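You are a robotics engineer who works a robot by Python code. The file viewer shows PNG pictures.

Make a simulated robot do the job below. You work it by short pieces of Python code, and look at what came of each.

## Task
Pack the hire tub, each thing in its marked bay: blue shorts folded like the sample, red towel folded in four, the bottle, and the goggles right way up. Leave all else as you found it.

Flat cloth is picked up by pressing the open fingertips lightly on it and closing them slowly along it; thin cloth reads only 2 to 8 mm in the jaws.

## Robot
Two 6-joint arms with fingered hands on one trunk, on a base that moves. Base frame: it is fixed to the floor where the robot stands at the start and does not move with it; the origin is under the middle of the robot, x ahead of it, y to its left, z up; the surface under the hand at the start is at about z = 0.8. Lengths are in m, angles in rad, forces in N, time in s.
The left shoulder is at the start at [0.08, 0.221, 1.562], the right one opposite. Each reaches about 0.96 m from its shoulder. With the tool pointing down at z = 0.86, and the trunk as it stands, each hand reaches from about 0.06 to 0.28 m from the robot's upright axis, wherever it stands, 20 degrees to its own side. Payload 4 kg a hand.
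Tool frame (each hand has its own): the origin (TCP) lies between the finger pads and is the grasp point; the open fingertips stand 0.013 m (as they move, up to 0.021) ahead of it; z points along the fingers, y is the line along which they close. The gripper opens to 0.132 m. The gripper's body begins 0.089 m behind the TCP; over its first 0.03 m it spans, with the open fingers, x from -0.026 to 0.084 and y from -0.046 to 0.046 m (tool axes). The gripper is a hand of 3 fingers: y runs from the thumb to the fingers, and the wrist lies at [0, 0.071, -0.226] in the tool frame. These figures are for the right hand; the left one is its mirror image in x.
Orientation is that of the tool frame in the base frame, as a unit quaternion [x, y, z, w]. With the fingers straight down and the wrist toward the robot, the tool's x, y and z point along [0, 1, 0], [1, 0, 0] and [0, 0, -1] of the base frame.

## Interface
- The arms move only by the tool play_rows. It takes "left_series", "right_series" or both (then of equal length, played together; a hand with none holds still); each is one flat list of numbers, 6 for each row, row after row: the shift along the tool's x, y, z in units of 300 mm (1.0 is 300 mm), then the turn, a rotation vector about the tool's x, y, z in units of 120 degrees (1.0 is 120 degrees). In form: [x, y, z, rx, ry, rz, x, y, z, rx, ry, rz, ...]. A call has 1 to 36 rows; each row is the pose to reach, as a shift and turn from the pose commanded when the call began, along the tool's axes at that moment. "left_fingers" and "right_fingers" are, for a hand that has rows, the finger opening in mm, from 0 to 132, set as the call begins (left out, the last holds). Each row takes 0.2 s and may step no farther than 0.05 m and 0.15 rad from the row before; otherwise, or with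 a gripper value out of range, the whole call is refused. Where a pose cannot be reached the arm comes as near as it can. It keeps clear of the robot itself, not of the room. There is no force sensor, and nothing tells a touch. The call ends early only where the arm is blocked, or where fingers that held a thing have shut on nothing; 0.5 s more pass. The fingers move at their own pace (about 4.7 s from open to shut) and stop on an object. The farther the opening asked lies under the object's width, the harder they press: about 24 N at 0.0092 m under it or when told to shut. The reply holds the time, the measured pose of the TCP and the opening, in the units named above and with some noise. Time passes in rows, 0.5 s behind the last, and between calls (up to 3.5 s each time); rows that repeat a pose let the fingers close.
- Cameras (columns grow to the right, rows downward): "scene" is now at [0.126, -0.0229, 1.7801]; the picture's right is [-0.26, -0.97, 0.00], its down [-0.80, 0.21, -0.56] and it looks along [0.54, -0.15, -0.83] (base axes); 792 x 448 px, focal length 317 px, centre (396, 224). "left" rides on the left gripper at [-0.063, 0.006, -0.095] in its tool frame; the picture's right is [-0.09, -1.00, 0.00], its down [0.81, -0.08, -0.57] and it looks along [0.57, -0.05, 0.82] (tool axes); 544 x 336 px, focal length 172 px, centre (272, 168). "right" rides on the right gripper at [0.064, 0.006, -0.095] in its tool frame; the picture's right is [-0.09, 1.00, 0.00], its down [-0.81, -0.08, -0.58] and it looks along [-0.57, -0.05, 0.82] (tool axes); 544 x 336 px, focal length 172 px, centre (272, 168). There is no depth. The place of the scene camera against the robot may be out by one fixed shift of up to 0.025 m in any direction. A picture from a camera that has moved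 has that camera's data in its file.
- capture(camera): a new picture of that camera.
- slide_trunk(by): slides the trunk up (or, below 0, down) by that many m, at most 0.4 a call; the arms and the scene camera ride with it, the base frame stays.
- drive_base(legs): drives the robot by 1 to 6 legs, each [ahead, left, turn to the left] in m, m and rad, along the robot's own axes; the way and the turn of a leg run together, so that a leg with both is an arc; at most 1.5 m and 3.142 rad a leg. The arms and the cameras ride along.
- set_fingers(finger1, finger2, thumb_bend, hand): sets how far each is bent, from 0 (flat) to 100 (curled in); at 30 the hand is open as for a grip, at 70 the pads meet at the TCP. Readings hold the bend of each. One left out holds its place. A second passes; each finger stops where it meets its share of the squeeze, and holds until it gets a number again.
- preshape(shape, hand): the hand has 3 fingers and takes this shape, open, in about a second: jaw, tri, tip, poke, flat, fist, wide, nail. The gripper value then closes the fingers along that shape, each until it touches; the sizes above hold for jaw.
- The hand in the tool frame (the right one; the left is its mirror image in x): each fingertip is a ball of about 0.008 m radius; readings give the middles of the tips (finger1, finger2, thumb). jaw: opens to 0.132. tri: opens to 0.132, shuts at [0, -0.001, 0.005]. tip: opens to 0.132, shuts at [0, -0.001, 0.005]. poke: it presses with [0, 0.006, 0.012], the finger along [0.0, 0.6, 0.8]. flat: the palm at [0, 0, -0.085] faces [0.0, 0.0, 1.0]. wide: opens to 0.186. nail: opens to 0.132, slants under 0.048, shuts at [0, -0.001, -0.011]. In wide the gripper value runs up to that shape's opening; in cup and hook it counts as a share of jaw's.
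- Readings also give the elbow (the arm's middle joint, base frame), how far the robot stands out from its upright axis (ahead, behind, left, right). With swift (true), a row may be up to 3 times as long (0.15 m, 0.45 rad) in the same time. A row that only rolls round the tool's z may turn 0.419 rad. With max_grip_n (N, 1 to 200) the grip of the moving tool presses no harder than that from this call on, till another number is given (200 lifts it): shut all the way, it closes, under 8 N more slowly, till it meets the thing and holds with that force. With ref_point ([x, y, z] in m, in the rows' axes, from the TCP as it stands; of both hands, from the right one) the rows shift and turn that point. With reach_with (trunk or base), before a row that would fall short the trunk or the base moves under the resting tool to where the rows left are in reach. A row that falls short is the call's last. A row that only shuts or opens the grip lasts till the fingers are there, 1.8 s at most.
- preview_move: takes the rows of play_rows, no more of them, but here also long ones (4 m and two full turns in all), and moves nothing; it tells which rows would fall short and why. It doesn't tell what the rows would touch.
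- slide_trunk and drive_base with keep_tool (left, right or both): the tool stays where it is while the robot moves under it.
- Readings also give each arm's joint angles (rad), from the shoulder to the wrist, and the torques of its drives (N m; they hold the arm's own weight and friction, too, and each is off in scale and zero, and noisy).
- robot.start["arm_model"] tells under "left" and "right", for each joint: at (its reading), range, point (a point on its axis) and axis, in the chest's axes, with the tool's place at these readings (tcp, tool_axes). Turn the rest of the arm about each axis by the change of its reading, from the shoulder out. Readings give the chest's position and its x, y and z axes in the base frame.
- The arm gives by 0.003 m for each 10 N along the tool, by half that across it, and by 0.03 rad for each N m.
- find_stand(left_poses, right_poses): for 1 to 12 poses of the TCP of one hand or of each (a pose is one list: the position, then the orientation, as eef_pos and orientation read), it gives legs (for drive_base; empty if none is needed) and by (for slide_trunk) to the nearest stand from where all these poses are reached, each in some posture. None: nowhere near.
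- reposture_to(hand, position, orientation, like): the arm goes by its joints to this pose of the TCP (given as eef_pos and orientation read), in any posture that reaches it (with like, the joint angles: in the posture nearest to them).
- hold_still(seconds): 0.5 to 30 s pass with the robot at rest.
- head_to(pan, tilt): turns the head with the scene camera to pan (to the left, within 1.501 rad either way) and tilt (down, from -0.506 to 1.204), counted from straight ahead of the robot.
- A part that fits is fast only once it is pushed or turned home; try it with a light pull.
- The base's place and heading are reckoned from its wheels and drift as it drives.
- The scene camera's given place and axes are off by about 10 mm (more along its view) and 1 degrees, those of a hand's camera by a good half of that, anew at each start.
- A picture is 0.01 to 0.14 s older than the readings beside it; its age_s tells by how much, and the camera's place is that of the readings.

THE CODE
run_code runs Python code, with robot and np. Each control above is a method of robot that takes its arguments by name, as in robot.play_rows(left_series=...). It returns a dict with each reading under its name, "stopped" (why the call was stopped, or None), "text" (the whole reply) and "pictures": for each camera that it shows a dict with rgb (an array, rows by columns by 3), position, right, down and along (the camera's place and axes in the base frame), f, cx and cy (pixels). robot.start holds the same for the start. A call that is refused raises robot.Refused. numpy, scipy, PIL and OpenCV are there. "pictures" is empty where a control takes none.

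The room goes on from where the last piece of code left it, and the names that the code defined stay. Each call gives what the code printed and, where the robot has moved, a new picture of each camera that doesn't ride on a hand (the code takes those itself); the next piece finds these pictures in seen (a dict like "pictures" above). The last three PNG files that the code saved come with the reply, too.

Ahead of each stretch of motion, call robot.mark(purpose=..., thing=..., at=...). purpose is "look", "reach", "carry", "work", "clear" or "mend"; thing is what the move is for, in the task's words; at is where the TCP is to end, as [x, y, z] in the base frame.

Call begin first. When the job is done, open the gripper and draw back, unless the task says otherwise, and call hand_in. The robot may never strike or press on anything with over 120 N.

Request:
begin()

```text
The code runs in /workdir/runs/start0.
time_s: 0.0
left_eef_pos: [0.4423, 0.5939, 0.9737]
left_orientation: [0.707, 0.707, -0.001, -0.001]
left_gripper_width: 0.1319
left_shape: jaw
left_bend: [30.0, 30.0, 30.0]
left_fingertips: [[-0.0119, 0.0744, 0.0058], [0.0115, 0.0734, 0.0054], [0.0, -0.0751, 0.0036]]
left_joint angles: [0.714, 0.555, 0.0, 0.944, -0.483, -2.014, -0.808]
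left_joint torques: [0.75, 17.78, -0.86, 4.93, -0.28, -0.42, 0.02]
left_elbow: [0.254, 0.372, 1.264]
right_eef_pos: [0.6176, -0.3057, 0.9733]
right_orientation: [0.707, 0.707, -0.001, -0.001]
right_gripper_width: 0.1319
right_shape: jaw
right_bend: [30.0, 30.0, 30.0]
right_fingertips: [[0.0122, 0.0734, 0.0053], [-0.0122, 0.0738, 0.0045], [-0.0003, -0.075, 0.0039]]
right_joint angles: [0.141, 0.766, 0.0, 0.565, -0.099, -2.023, -0.152]
right_joint torques: [-1.26, 20.73, -0.06, 7.14, -0.37, -0.28, -0.09]
right_elbow: [0.365, -0.261, 1.318]
trunk travel left (down, up): [-0.815, 0.025]
robot x, y, heading: [-0.0001, 0.0002, 0.003]
stands out: [0.75, 0.29, 0.65, 0.35]
chest position: [0.005, 0.0012, 1.5621]
chest axes: [[1.0, 0.0, -0.0032], [0.0, 1.0, -0.0007], [0.0032, 0.0007, 1.0]]
head pan, tilt: [-0.262, 0.977]
at 0 s; pictures: scene
```

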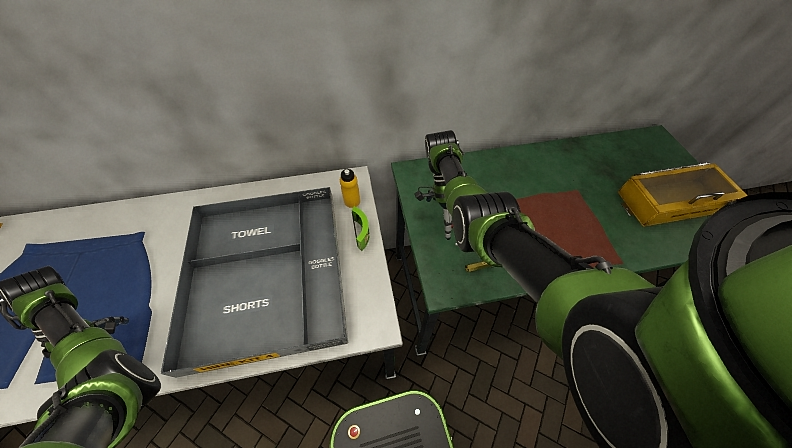

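```python
from PIL import Image
import json
print(robot.start.keys())
print(robot.start['text'] if 'text' in robot.start else '')
print(robot.start['arm_model'])
def save(p,name,s=2):
    im=Image.fromarray(p['rgb']); im=im.resize((im.width*s,im.height*s),Image.LANCZOS); im.save(name)
P={}
for c in ['scene','left','right']:
    r=robot.capture(camera=c)
    P[c]=r['pictures'][c]
    print({k:v for k,v in P[c].items() if k!='rgb'})
    save(P[c],c+'.png')
```

```text
dict_keys(['stopped', 'text', 'time_s', 'left_eef_pos', 'left_orientation', 'left_gripper_width', 'left_shape', 'left_bend', 'left_fingertips', 'left_joint angles', 'left_joint torques', 'left_elbow', 'right_eef_pos', 'right_orientation', 'right_gripper_width', 'right_shape', 'right_bend', 'right_fingertips', 'right_joint angles', 'right_joint torques', 'right_elbow', 'trunk travel left (down, up)', 'robot x, y, heading', 'stands out', 'chest position', 'chest axes', 'head pan, tilt', 'pictures', 'arm_model'])
time_s: 0.0
left_eef_pos: [0.4423, 0.5939, 0.9737]
left_orientation: [0.707, 0.707, -0.001, -0.001]
left_gripper_width: 0.1319
left_shape: jaw
left_bend: [30.0, 30.0, 30.0]
left_fingertips: [[-0.0119, 0.0744, 0.0058], [0.0115, 0.0734, 0.0054], [0.0, -0.0751, 0.0036]]
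left_joint angles: [0.714, 0.555, 0.0, 0.944, -0.483, -2.014, -0.808]
left_joint torques: [0.75, 17.78, -0.86, 4.93, -0.28, -0.42, 0.02]
left_elbow: [0.254, 0.372, 1.264]
right_eef_pos: [0.6176, -0.3057, 0.9733]
right_orientation: [0.707, 0.707, -0.001, -0.001]
right_gripper_width: 0.1319
right_shape: jaw
right_bend: [30.0, 30.0, 30.0]
right_fingertips: [[0.0122, 0.0734, 0.0053], [-0.0122, 0.0738, 0.0045], [-0.0003, -0.075, 0.0039]]
right_joint angles: [0.141, 0.766, 0.0, 0.565, -0.099, -2.023, -0.152]
right_joint torques: [-1.26, 20.73, -0.06, 7.14, -0.37, -0.28, -0.09]
right_elbow: [0.365, -0.261, 1.318]
trunk travel left (down, up): [-0.815, 0.025]
robot x, y, heading: [-0.0001, 0.0002, 0.003]
stands out: [0.75, 0.29, 0.65, 0.35]
chest position: [0.005, 0.0012, 1.5621]
chest axes: [[1.0, 0.0, -0.0032], [0.0, 1.0, -0.0007], [0.0032, 0.0007, 1.0]]
head pan, tilt: [-0.262, 0.977]
{'left': {'at': [0.71436, 0.55571, 0.0, 0.94387, -0.48346, -2.01394, -0.80826], 'range': [[-1.8675, 1.8675], [-1.15192, 2.16421], [0.0, 0.0], [0.03491, 2.56563], [-2.86234, 2.86234], [-2.00713, 2.00713], [-3.00197, 3.00197]], 'point': [[0.0747, 0.2196, 0.1042], [0.075, 0.2197, 0.0005], [0.1202, 0.2586, -0.0949], [0.2498, 0.3706, -0.2974], [0.3304, 0.4404, -0.3427], [0.5057, 0.5923, -0.3586], [0.4609, 0.5924, -0.4125]], 'axis': [[-0.0032, -0.0007, 1.0], [0.6551, -0.7555, 0.0015], [0.0, 0.0, 0.0], [0.6551, -0.7555, 0.0015], [-0.7538, -0.6535, 0.0684], [0.5564, -0.6903, -0.4625], [0.6389, -0.0003, 0.7693]], 'slides': [False, False, False, False, False, False, False], 'tcp': [0.4361, 0.5925, -0.5846], 'tool_axes': [[-0.0002, 1.0, 0.0006], [1.0, 0.0002, 0.005], [0.005, 0.0006, -1.0]]}, 'right': {'at': [0.1405, 0.76637, 0.0, 0.56636, -0.10001, -2.02249, -0.15167], 'range': [[-1.8675, 1.8675], [-1.15192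, 2.16421], [0.0, 0.0], [0.03491, 2.56563], [-2.86234, 2.86234], [-2.00713, 2.00713], [-3.00197, 3.00197]], 'point': [[0.0747, -0.2221, 0.1038], [0.075, -0.222, 0.0002], [0.1525, -0.2329, -0.0806], [0.3604, -0.2621, -0.2427], [0.457, -0.2757, -0.3051], [0.681, -0.3073, -0.3593], [0.6363, -0.3072, -0.4131]], 'axis': [[0.0032, 0.0007, -1.0], [-0.1401, -0.9901, -0.0012], [0.0, 0.0, 0.0], [-0.1401, -0.9901, -0.0012], [0.963, -0.136, -0.2328], [-0.1164, -0.9886, 0.0959], [-0.6391, 0.0007, -0.7691]], 'slides': [False, False, False, False, False, False, False], 'tcp': [0.6114, -0.3071, -0.5852], 'tool_axes': [[0.0002, 1.0, 0.0007], [1.0, -0.0002, 0.0047], [0.0047, 0.0007, -1.0]]}}
{'position': array([ 0.126 , -0.0229,  1.7801]), 'right': array([-0.2586, -0.966 ,  0.0015]), 'down': array([-0.8024,  0.2139, -0.5571]), 'along': array([ 0.5378, -0.1453, -0.8304]), 'f': 317.4, 'cx': 396.0, 'cy': 224.0, 'age_s': 0.031}
{'position': array([0.4482, 0.5302, 1.0681]), 'right': array([-9.958e-01, -9.170e-02,  4.000e-04]), 'down': array([-0.0748,  0.8154,  0.574 ]), 'along': array([-0.053 ,  0.5716, -0.8188]), 'f': 171.9, 'cx': 272.0, 'cy': 168.0, 'age_s': 0.057}
{'position': array([ 0.6242, -0.2416,  1.0686]), 'right': array([ 9.956e-01, -9.400e-02, -4.000e-04]), 'down': array([-0.0766, -0.814 ,  0.5759]), 'along': array([-0.0544, -0.5733, -0.8175]), 'f': 171.9, 'cx': 272.0, 'cy': 168.0, 'age_s': 0.047}
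at 0 s; pictures: scene.png, left.png, right.png
```

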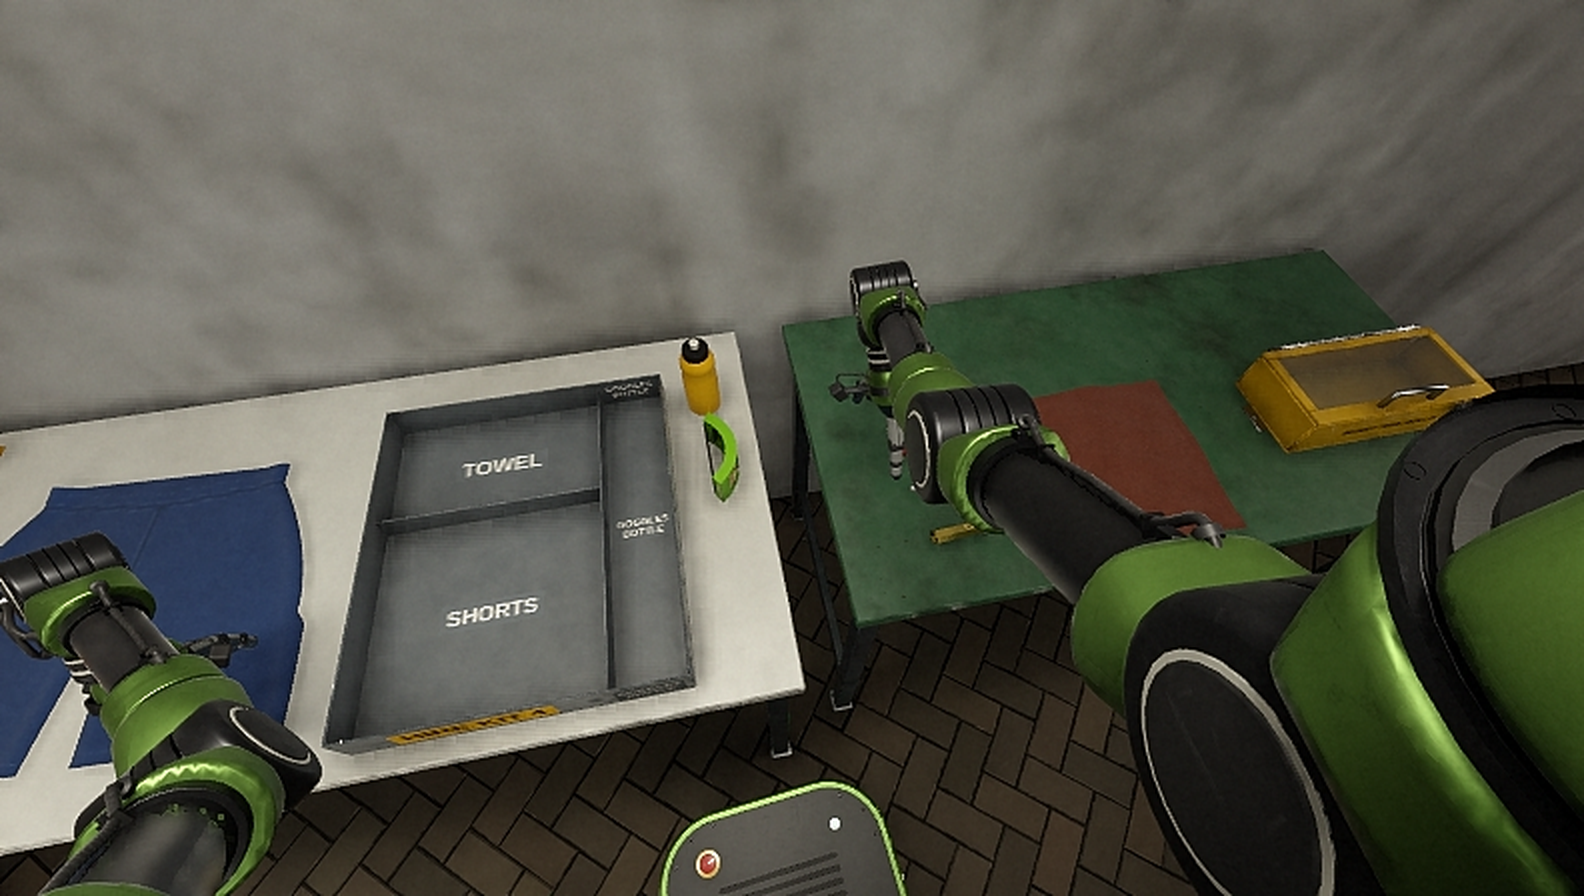

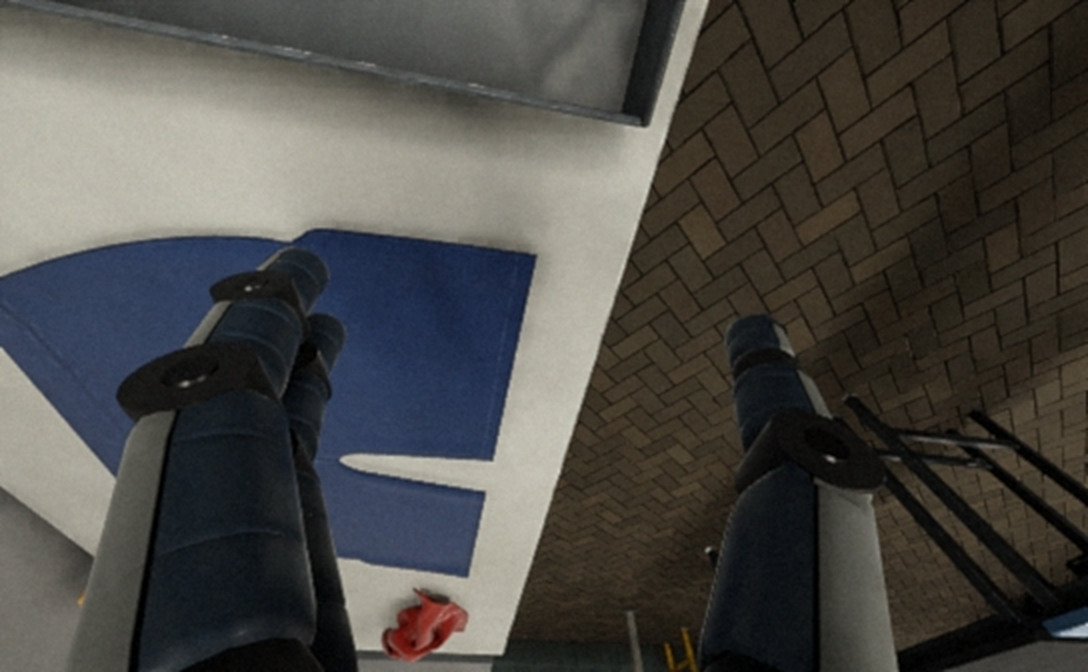

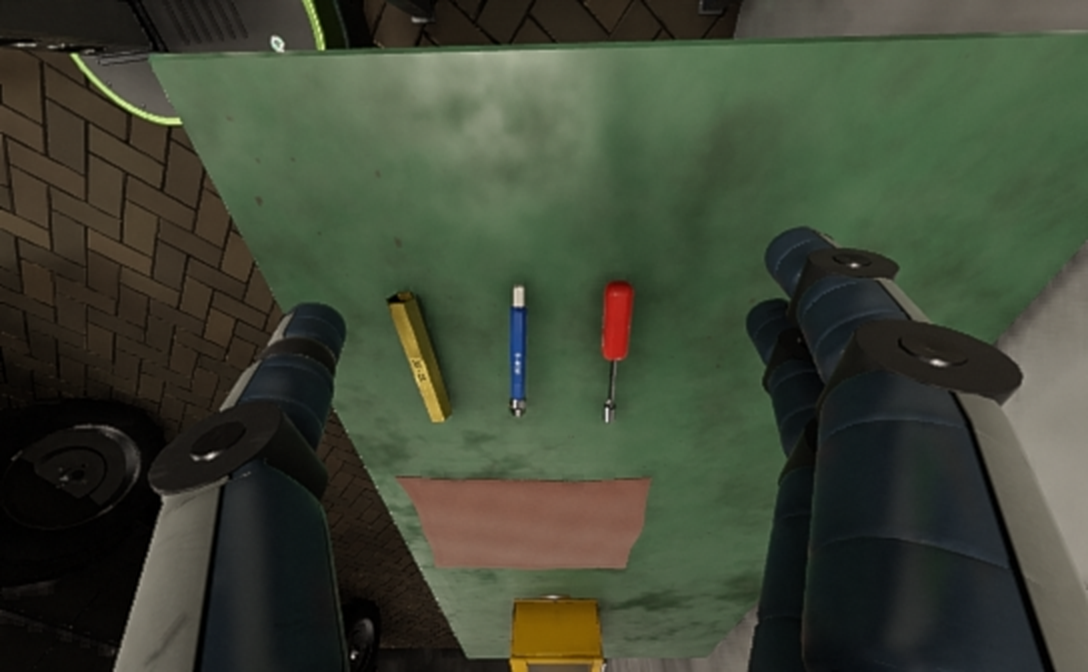

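```python
robot.mark(purpose="look",thing="the sample and the blue shorts",at=[0.4423,0.5939,0.9737])
r=robot.head_to(pan=0.9,tilt=0.85)
print(r['text'])
r=robot.capture(camera='scene'); S1=r['pictures']['scene']; save(S1,'s1.png')
print({k:v for k,v in S1.items() if k!='rgb'})
```

```text
time_s: 1.8
left_eef_pos: [0.4423, 0.5941, 0.9735]
left_orientation: [0.707, 0.707, -0.001, 0.0]
left_gripper_width: 0.1319
left_shape: jaw
left_bend: [30.0, 30.0, 30.0]
left_fingertips: [[-0.0119, 0.0744, 0.0058], [0.0115, 0.0734, 0.0054], [0.0, -0.0751, 0.0036]]
left_joint angles: [0.714, 0.557, 0.0, 0.939, -0.483, -2.012, -0.808]
left_joint torques: [0.98, 17.85, -0.98, 4.98, -0.27, -0.39, 0.03]
left_elbow: [0.254, 0.372, 1.264]
right_eef_pos: [0.6175, -0.3055, 0.9731]
right_orientation: [0.707, 0.707, -0.002, -0.001]
right_gripper_width: 0.1319
right_shape: jaw
right_bend: [30.0, 30.0, 30.0]
right_fingertips: [[0.0122, 0.0734, 0.0053], [-0.0122, 0.0738, 0.0045], [-0.0003, -0.075, 0.0039]]
right_joint angles: [0.14, 0.768, 0.0, 0.562, -0.099, -2.021, -0.15]
right_joint torques: [-0.97, 20.52, -0.64, 7.89, -0.33, -0.24, -0.07]
right_elbow: [0.365, -0.261, 1.319]
trunk travel left (down, up): [-0.815, 0.025]
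robot x, y, heading: [-0.0001, 0.0002, 0.003]
stands out: [0.75, 0.29, 0.65, 0.35]
chest position: [0.005, 0.0012, 1.5621]
chest axes: [[1.0, 0.0, -0.0032], [0.0, 1.0, -0.0008], [0.0032, 0.0008, 1.0]]
head pan, tilt: [0.902, 0.848]
{'position': array([0.1007, 0.0835, 1.7929]), 'right': array([ 0.7843, -0.6203, -0.002 ]), 'down': array([-0.4675, -0.5889, -0.6593]), 'along': array([ 0.4078,  0.518 , -0.7519]), 'f': 317.4, 'cx': 396.0, 'cy': 224.0, 'age_s': 0.039}
at 2 s; pictures: scene, s1.png
```

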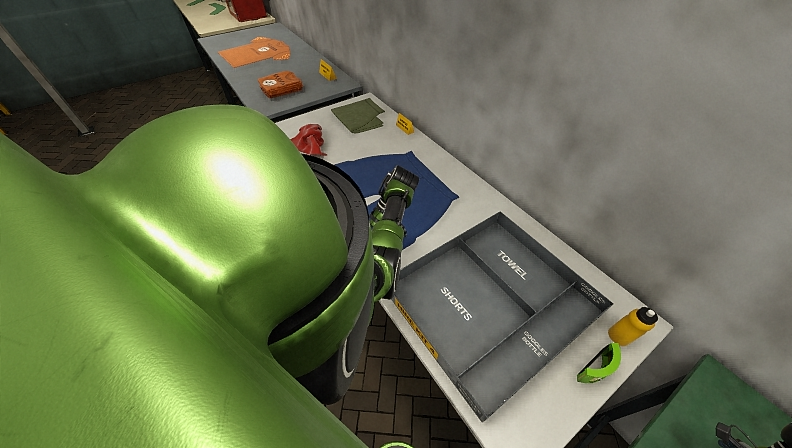

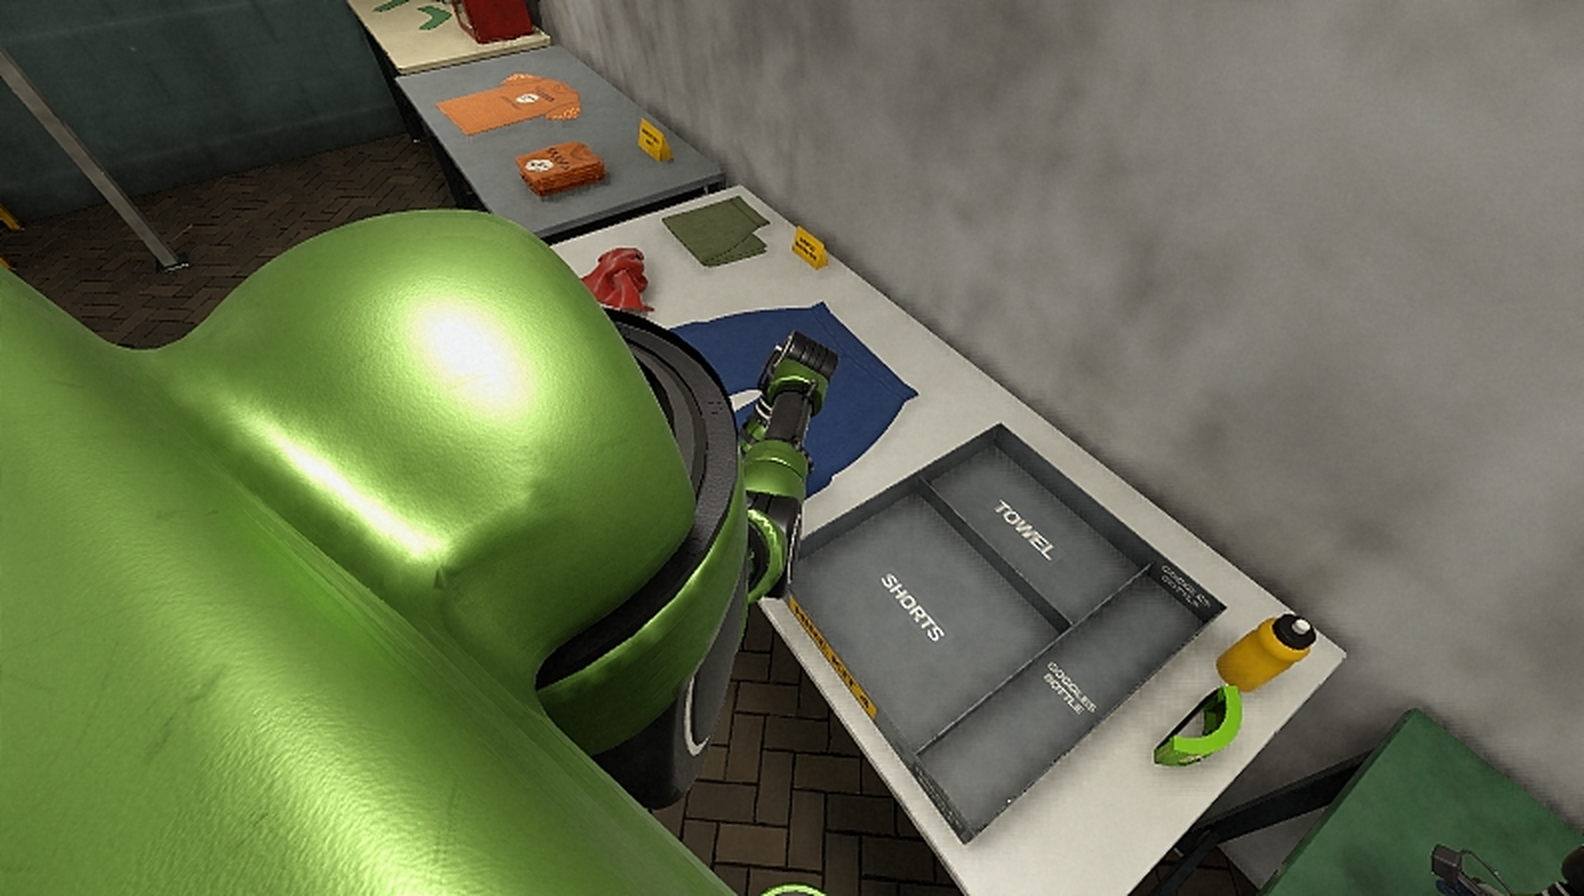

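```python
def crop(p,box,name,s=6):
    im=Image.fromarray(p['rgb']).crop(box); im=im.resize((im.width*s,im.height*s),Image.BICUBIC); im.save(name)
def ray(p,u,v):
    d=np.array(p['along'])+np.array(p['right'])*(u-p['cx'])/p['f']+np.array(p['down'])*(v-p['cy'])/p['f']
    return np.array(p['position']),d/np.linalg.norm(d)
def onz(p,u,v,z=0.8):
    o,d=ray(p,u,v); return o+d*(z-o[2])/d[2]
def proj(p,X):
    d=np.array(X)-p['position']; zz=d@p['along']
    return np.array([p['cx']+p['f']*(d@p['right'])/zz,p['cy']+p['f']*(d@p['down'])/zz])
def tri(obs):
    A=np.zeros((3,3));b=np.zeros(3)
    for p,u,v in obs:
        o,d=ray(p,u,v);M=np.eye(3)-np.outer(d,d);A+=M;b+=M@o
    X=np.linalg.solve(A,b)
    return X,[np.round(proj(p,X)-[u,v],1) for p,u,v in obs]
np.set_printoptions(precision=4,suppress=True)
crop(S1,(270,80,470,210),'c1.png',7)
crop(P['scene'],(310,155,410,265),'c2.png',9)
crop(S1,(550,280,690,400),'c3.png',8)
S0=P['scene']
for n,p,u,v in [('table near right',S0,402,345),('table far right',S0,367,166),('tfr',S1,673,327),('table far left',S1,370,92),('green nl',S0,428,312),('green fl',S0,391,163),('red',S1,310,140),('sample',S1,357,116),('waist r',S0,144,232),('waist l',S0,26,244),('waist r',S1,458,197),('waist l',S1,411,151),('redmat',S0,578,190),('redmat',S0,623,263)]:
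    print(n,onz(p,u,v))
for n,u,v in [('hem r out',268,127),('hem r in',247,230),('hem l in',243,246),('hem l out',234,288),('crotch',170,230),('table edge',353,0),('table edge',254,326)]:
    print(n,onz(P['left'],u,v))
```

```text
table near right [ 0.3394 -0.1     0.8   ]
table far right [ 1.0783 -0.1522  0.8   ]
tfr [ 1.0659 -0.1366  0.8   ]
table far left [1.2192 1.7754 0.8   ]
green nl [ 0.4139 -0.2054  0.8   ]
green fl [ 1.0691 -0.2549  0.8   ]
red [0.6498 1.5326 0.8   ]
sample [0.9866 1.5797 0.8   ]
waist r [0.9638 0.7039 0.8   ]
waist l [1.0173 1.1007 0.8   ]
waist r [0.9575 0.7209 0.8   ]
waist l [1.0143 1.1157 0.8   ]
redmat [ 0.7313 -0.9422  0.8   ]
redmat [ 0.4036 -0.907   0.8   ]
hem r out [0.4448 0.6366 0.8   ]
hem r in [0.4766 0.9154 0.8   ]
hem l in [0.4871 0.9897 0.8   ]
hem l out [0.5219 1.2746 0.8   ]
crotch [0.672  0.9333 0.8   ]
table edge [0.3609 0.478  0.8   ]
table edge [0.4321 1.7551 0.8   ]
at 2 s; pictures: c1.png, c2.png, c3.png
```

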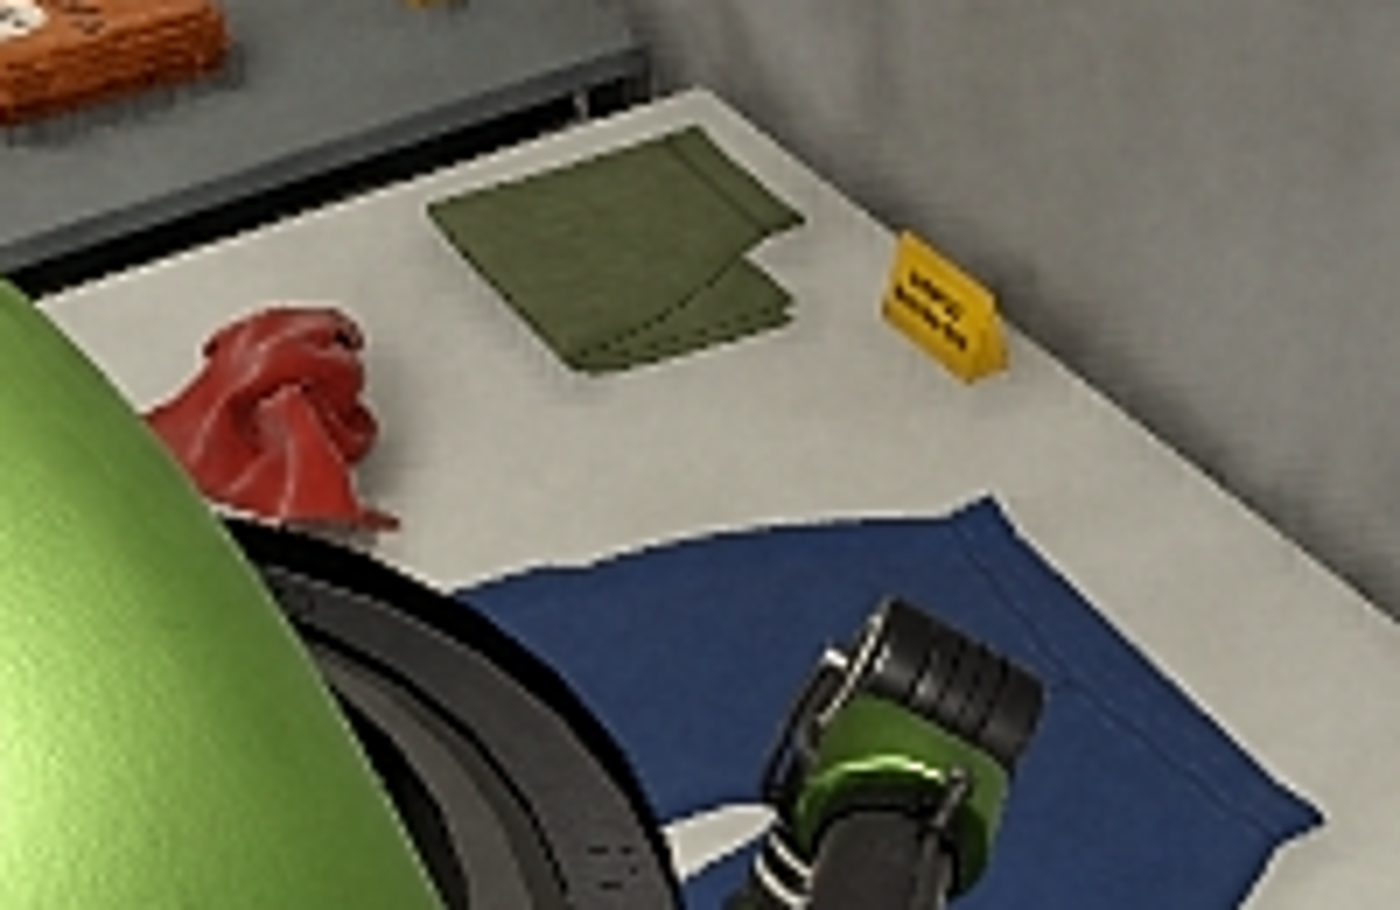

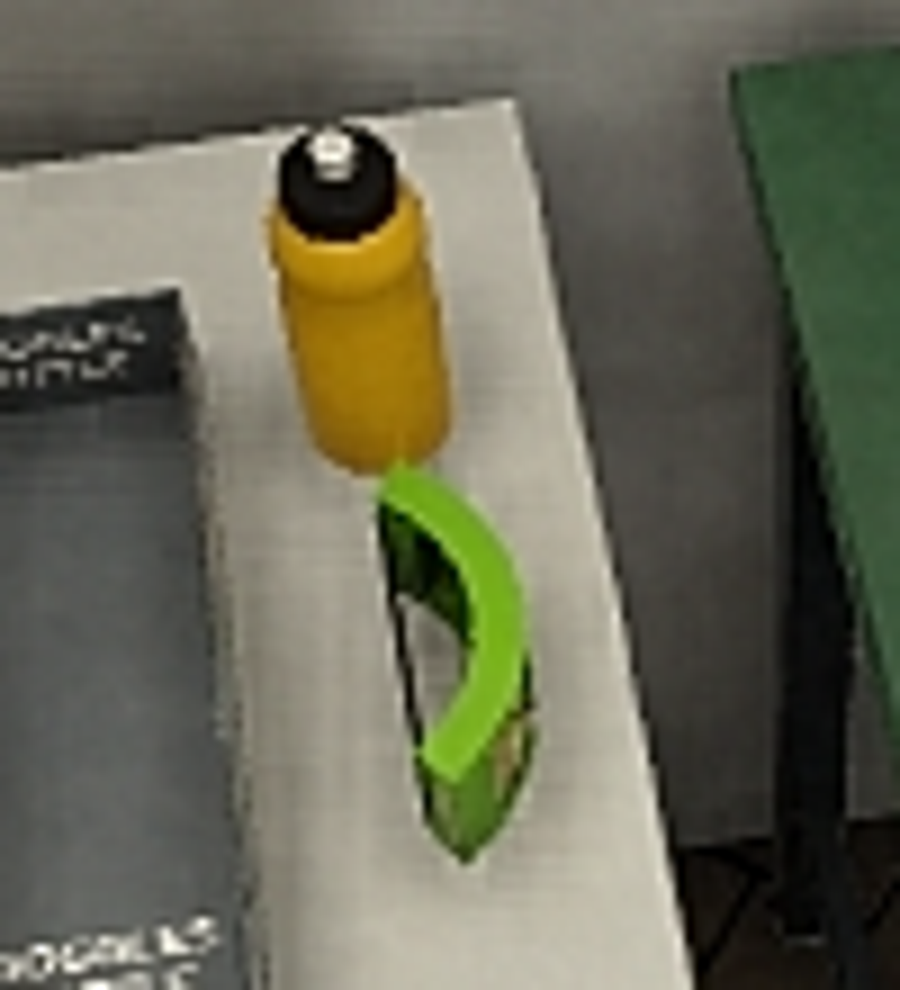

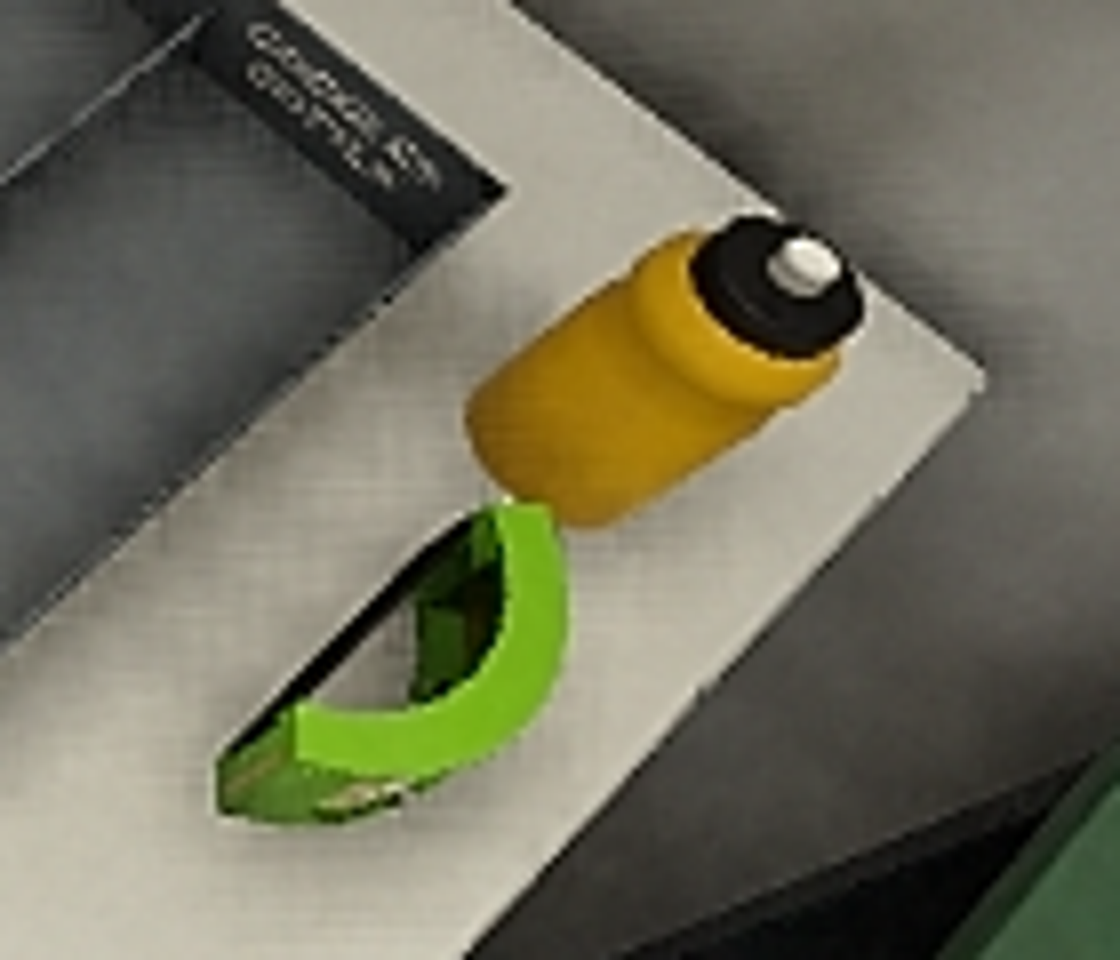

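```python
import cv2
from scipy.spatial.transform import Rotation as Rot
def topview(p,x0,x1,y0,y1,z=0.8,res=0.001,name=None,grid=0.1):
    xs=np.arange(x1,x0,-res); ys=np.arange(y1,y0,-res)
    X,Y=np.meshgrid(xs,ys,indexing='ij')
    D=np.stack([X,Y,np.full_like(X,z)],-1)-p['position']
    zz=D@p['along']; u=p['cx']+p['f']*(D@p['right'])/zz; v=p['cy']+p['f']*(D@p['down'])/zz
    u[zz<=0]=-10
    im=cv2.remap(p['rgb'],(u-0.5).astype(np.float32),(v-0.5).astype(np.float32),cv2.INTER_CUBIC)
    if name:
        g=im.copy()
        if grid:
            ov=g.copy()
            for x in np.arange(np.ceil(x0/grid)*grid,x1,grid):
                r=int(round((x1-x)/res)); cv2.line(ov,(0,r),(g.shape[1],r),(255,255,0),1); cv2.putText(g,'%.2f'%x,(2,r-2),0,0.45,(255,0,255),1);cv2.putText(ov,'%.2f'%x,(2,r-2),0,0.45,(255,0,255),1)
            for y in np.arange(np.ceil(y0/grid)*grid,y1,grid):
                c=int(round((y1-y)/res)); cv2.line(ov,(c,0),(c,g.shape[0]),(255,255,0),1); cv2.putText(g,'%.2f'%y,(c+2,12),0,0.45,(255,0,255),1);cv2.putText(ov,'%.2f'%y,(c+2,12),0,0.45,(255,0,255),1)
            g=cv2.addWeighted(g,0.7,ov,0.3,0)
        Image.fromarray(g).save(name)
    return im
topview(S1,0.3,1.3,0.5,1.9,name='t1.png')
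topview(S0,0.2,1.2,-0.3,1.2,name='t0.png')
topview(P['left'],0.3,1.3,0.4,1.9,name='t2.png')
AM=robot.start['arm_model']
def fk(hand,q,full=False):
    m=AM[hand]; T=np.eye(4); pts=[]
    for i in range(7):
        a=np.array(m['axis'][i]); pt=np.array(m['point'][i])
        pts.append((T@np.r_[pt,1])[:3])
        if np.linalg.norm(a)<0.5: continue
        R=Rot.from_rotvec(a/np.linalg.norm(a)*(q[i]-m['at'][i])).as_matrix()
        Ti=np.eye(4);Ti[:3,:3]=R;Ti[:3,3]=pt-R@pt; T=T@Ti
    p=(T@np.r_[m['tcp'],1])[:3]; R=T[:3,:3]@np.array(m['tool_axes']).T
    return (p,R,pts) if full else (p,R)
print(fk('left',AM['left']['at']))
print(onz(S0,410,392,0.25),onz(S0,410,392,0.35))
print(onz(S0,391,378,0),onz(S0,420,354,0))
import time
```

```text
(array([ 0.4361,  0.5925, -0.5846]), array([[-0.0002,  1.    ,  0.005 ],
       [ 1.    ,  0.0002,  0.0006],
       [ 0.0006,  0.005 , -1.    ]]))
[ 0.2643 -0.1245  0.25  ] [ 0.2552 -0.1178  0.35  ]
[ 0.3727 -0.0654  0.    ] [ 0.4449 -0.2428  0.    ]
at 2 s; pictures: t1.png, t0.png, t2.png
```

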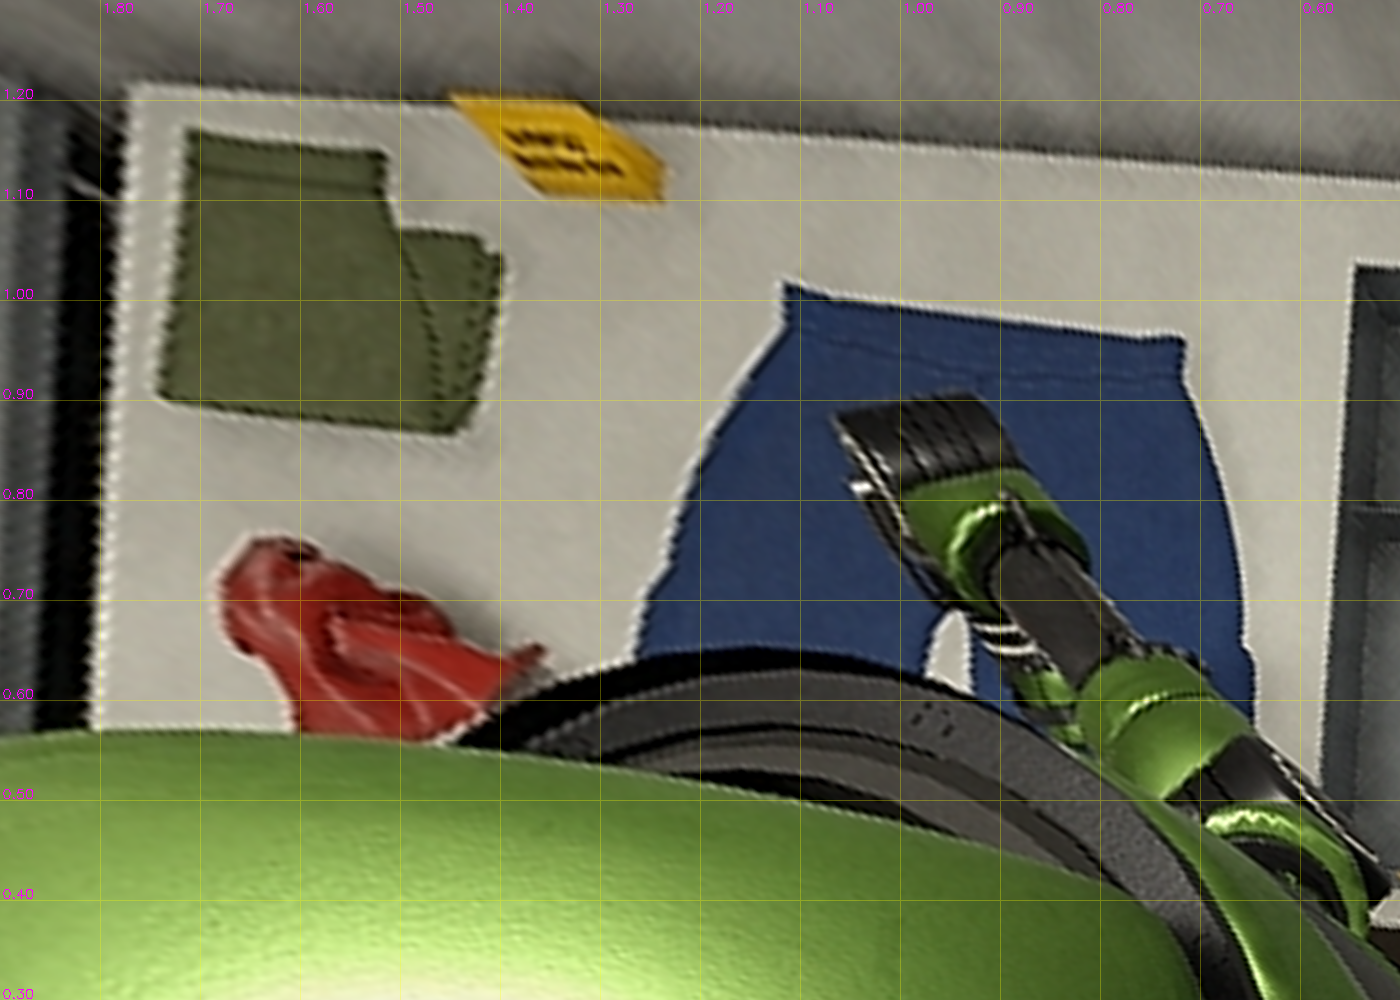

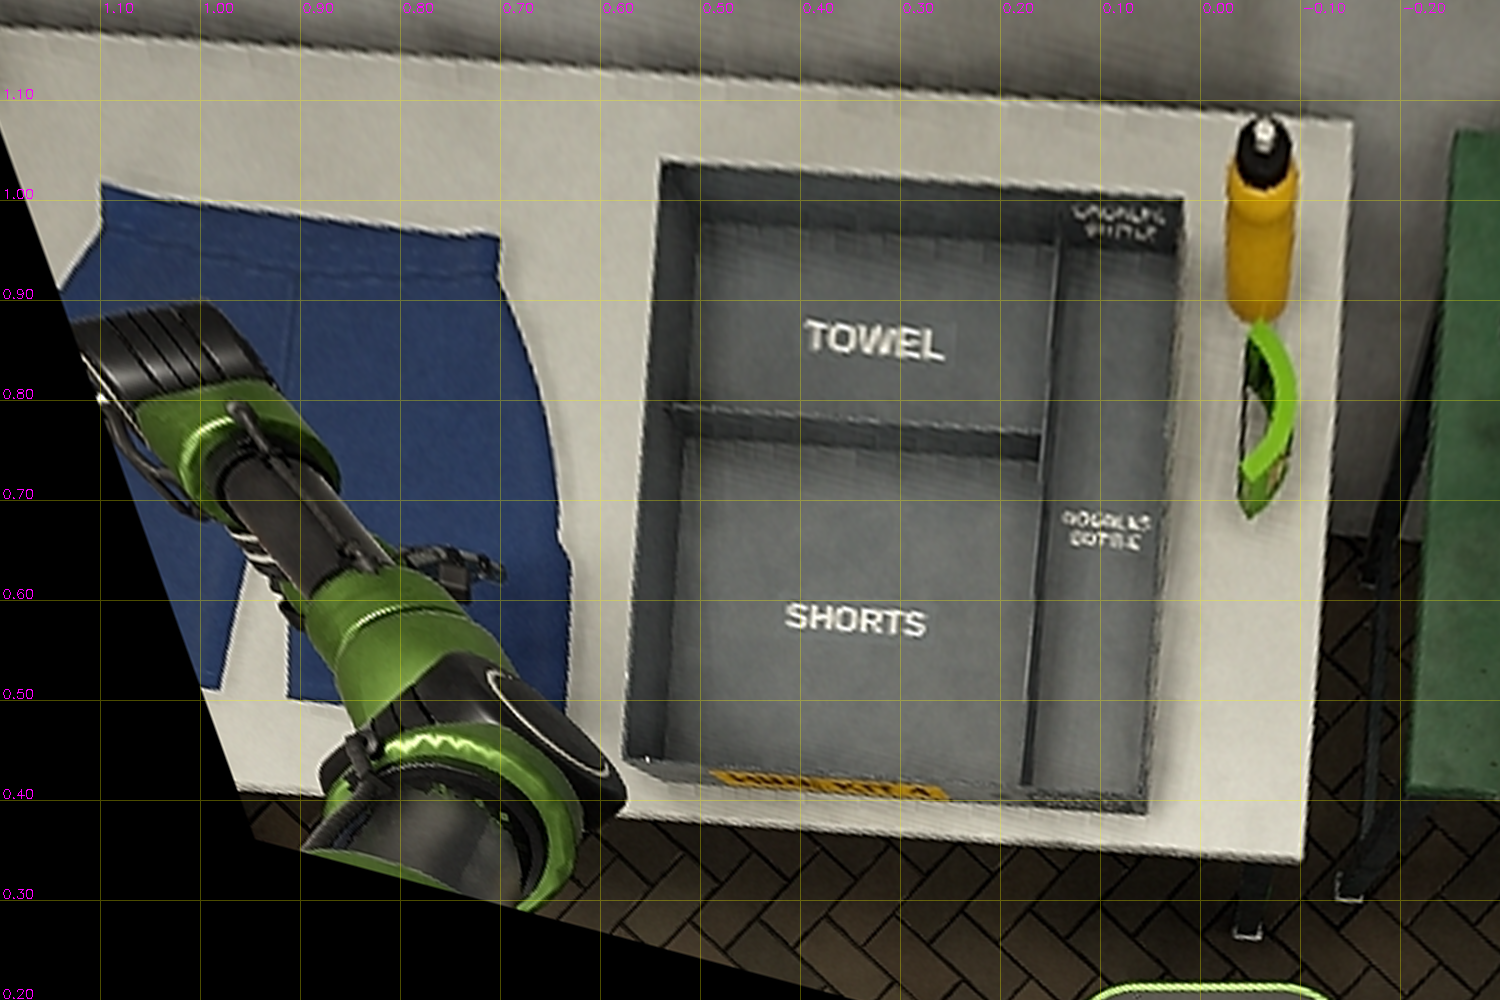

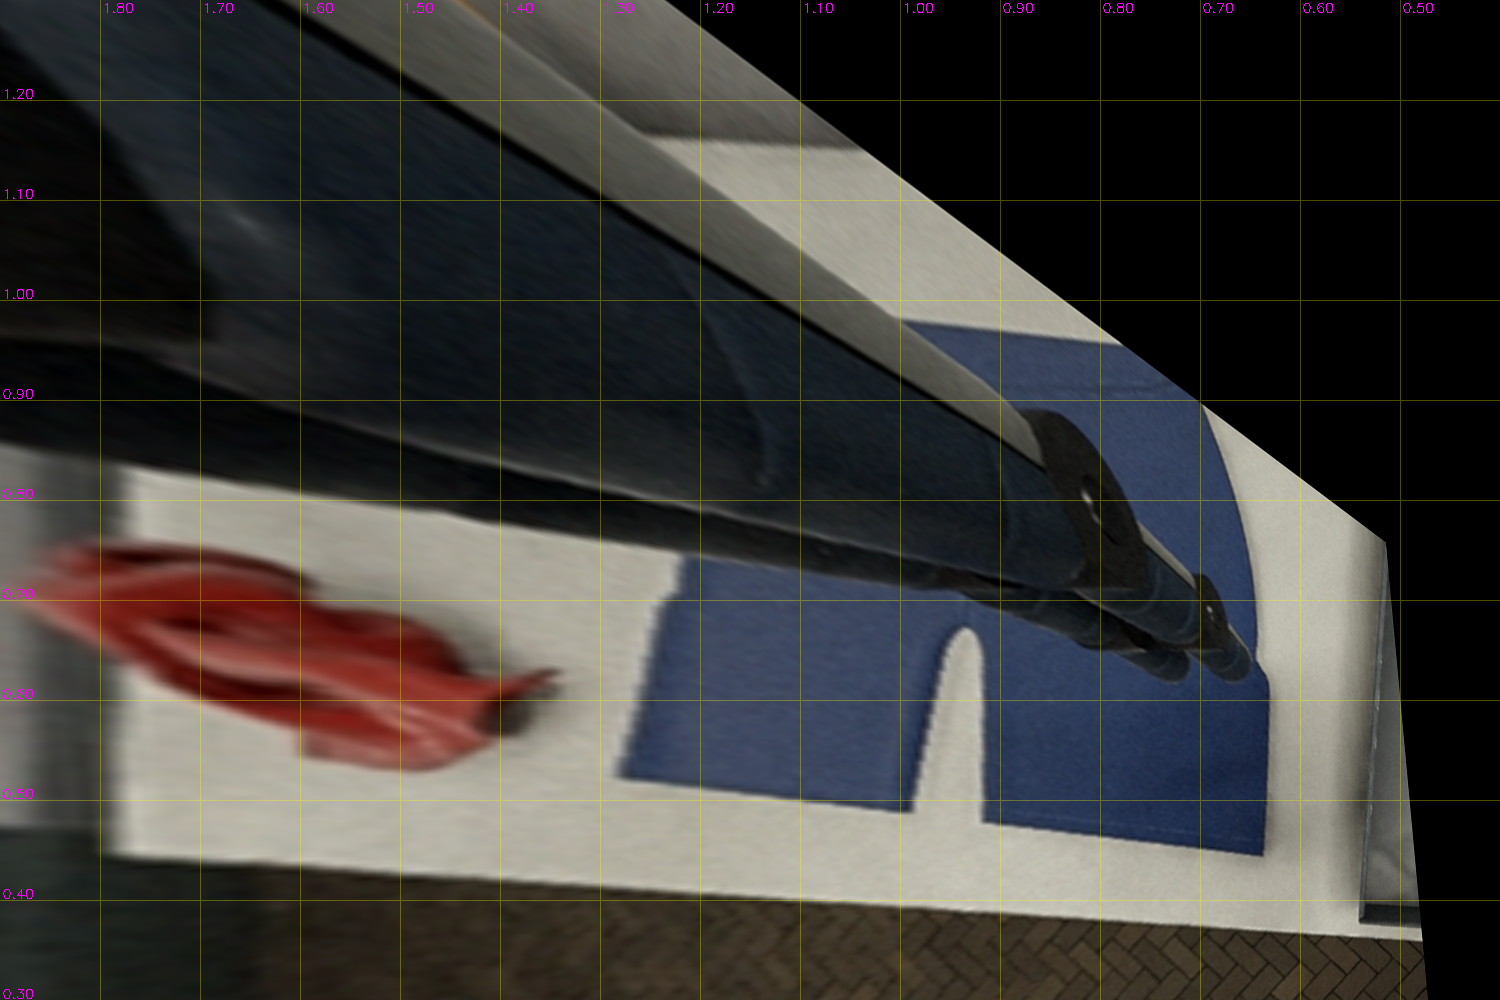

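```python
from scipy.optimize import least_squares
def wrap(a): return (a+np.pi)%(2*np.pi)-np.pi
def Rax(a,t):
    a=np.array(a,float);a/=np.linalg.norm(a);K=np.array([[0,-a[2],a[1]],[a[2],0,-a[0]],[-a[1],a[0],0]]);return np.eye(3)+np.sin(t)*K+(1-np.cos(t))*K@K
Z={}
for h in ['left','right']:
    m=AM[h];T=np.eye(4);ax=[];pt=[]
    for i in range(7):
        a=np.array(m['axis'][i]);p=np.array(m['point'][i]);ax.append(T[:3,:3]@a);pt.append((T@np.r_[p,1])[:3])
        if np.linalg.norm(a)<.5: continue
        R=Rax(a,-m['at'][i]);Ti=np.eye(4);Ti[:3,:3]=R;Ti[:3,3]=p-R@p;T=T@Ti
    Z[h]=(np.array(ax),np.array(pt),(T@np.r_[m['tcp'],1])[:3],T[:3,:3]@np.array(m['tool_axes']).T)
    print(h);[print(z) for z in Z[h]]
print(tri([(S0,417.5,411.5),(P['right'],139.5,22)]))
crop(P['right'],(0,0,240,80),'c1.png',6)
crop(S0,(320,380,480,448),'c2.png',6)
```

```text
left
[[-0.0032 -0.0007  1.    ]
 [-0.     -1.     -0.0008]
 [ 0.      0.      0.    ]
 [-0.     -1.     -0.0008]
 [-0.0031 -0.0008  1.    ]
 [-0.0001 -1.     -0.0007]
 [-0.0031 -0.0006  1.    ]]
[[ 0.0747  0.2196  0.1042]
 [ 0.075   0.2197  0.0005]
 [ 0.0754  0.2197 -0.112 ]
 [ 0.1142  0.2199 -0.3744]
 [ 0.0766  0.22   -0.484 ]
 [ 0.0773  0.2202 -0.7165]
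 [ 0.0776  0.2203 -0.7866]]
[ 0.1689  0.2204 -0.9345]
[[ 0.0002  0.7641  0.6451]
 [ 1.     -0.0006  0.0004]
 [ 0.0006  0.6451 -0.7641]]
right
[[ 0.0032  0.0007 -1.    ]
 [-0.0001 -1.     -0.0008]
 [ 0.      0.      0.    ]
 [-0.0001 -1.     -0.0008]
 [ 0.0032  0.0007 -1.    ]
 [-0.0001 -1.     -0.0008]
 [ 0.0032  0.0008 -1.    ]]
[[ 0.0747 -0.2221  0.1038]
 [ 0.075  -0.222   0.0002]
 [ 0.0754 -0.222  -0.1123]
 [ 0.1142 -0.2217 -0.3747]
 [ 0.0766 -0.2217 -0.4842]
 [ 0.0773 -0.2214 -0.7168]
 [ 0.0775 -0.2213 -0.7868]]
[ 0.1689 -0.2212 -0.9347]
[[ 0.0001  0.764   0.6452]
 [ 1.     -0.0006  0.0006]
 [ 0.0008  0.6452 -0.764 ]]
(array([ 0.1845, -0.1304,  0.3093]), [array([0.1, 0. ]), array([-0. , -0.2])])
at 2 s; pictures: c1.png, c2.png
```

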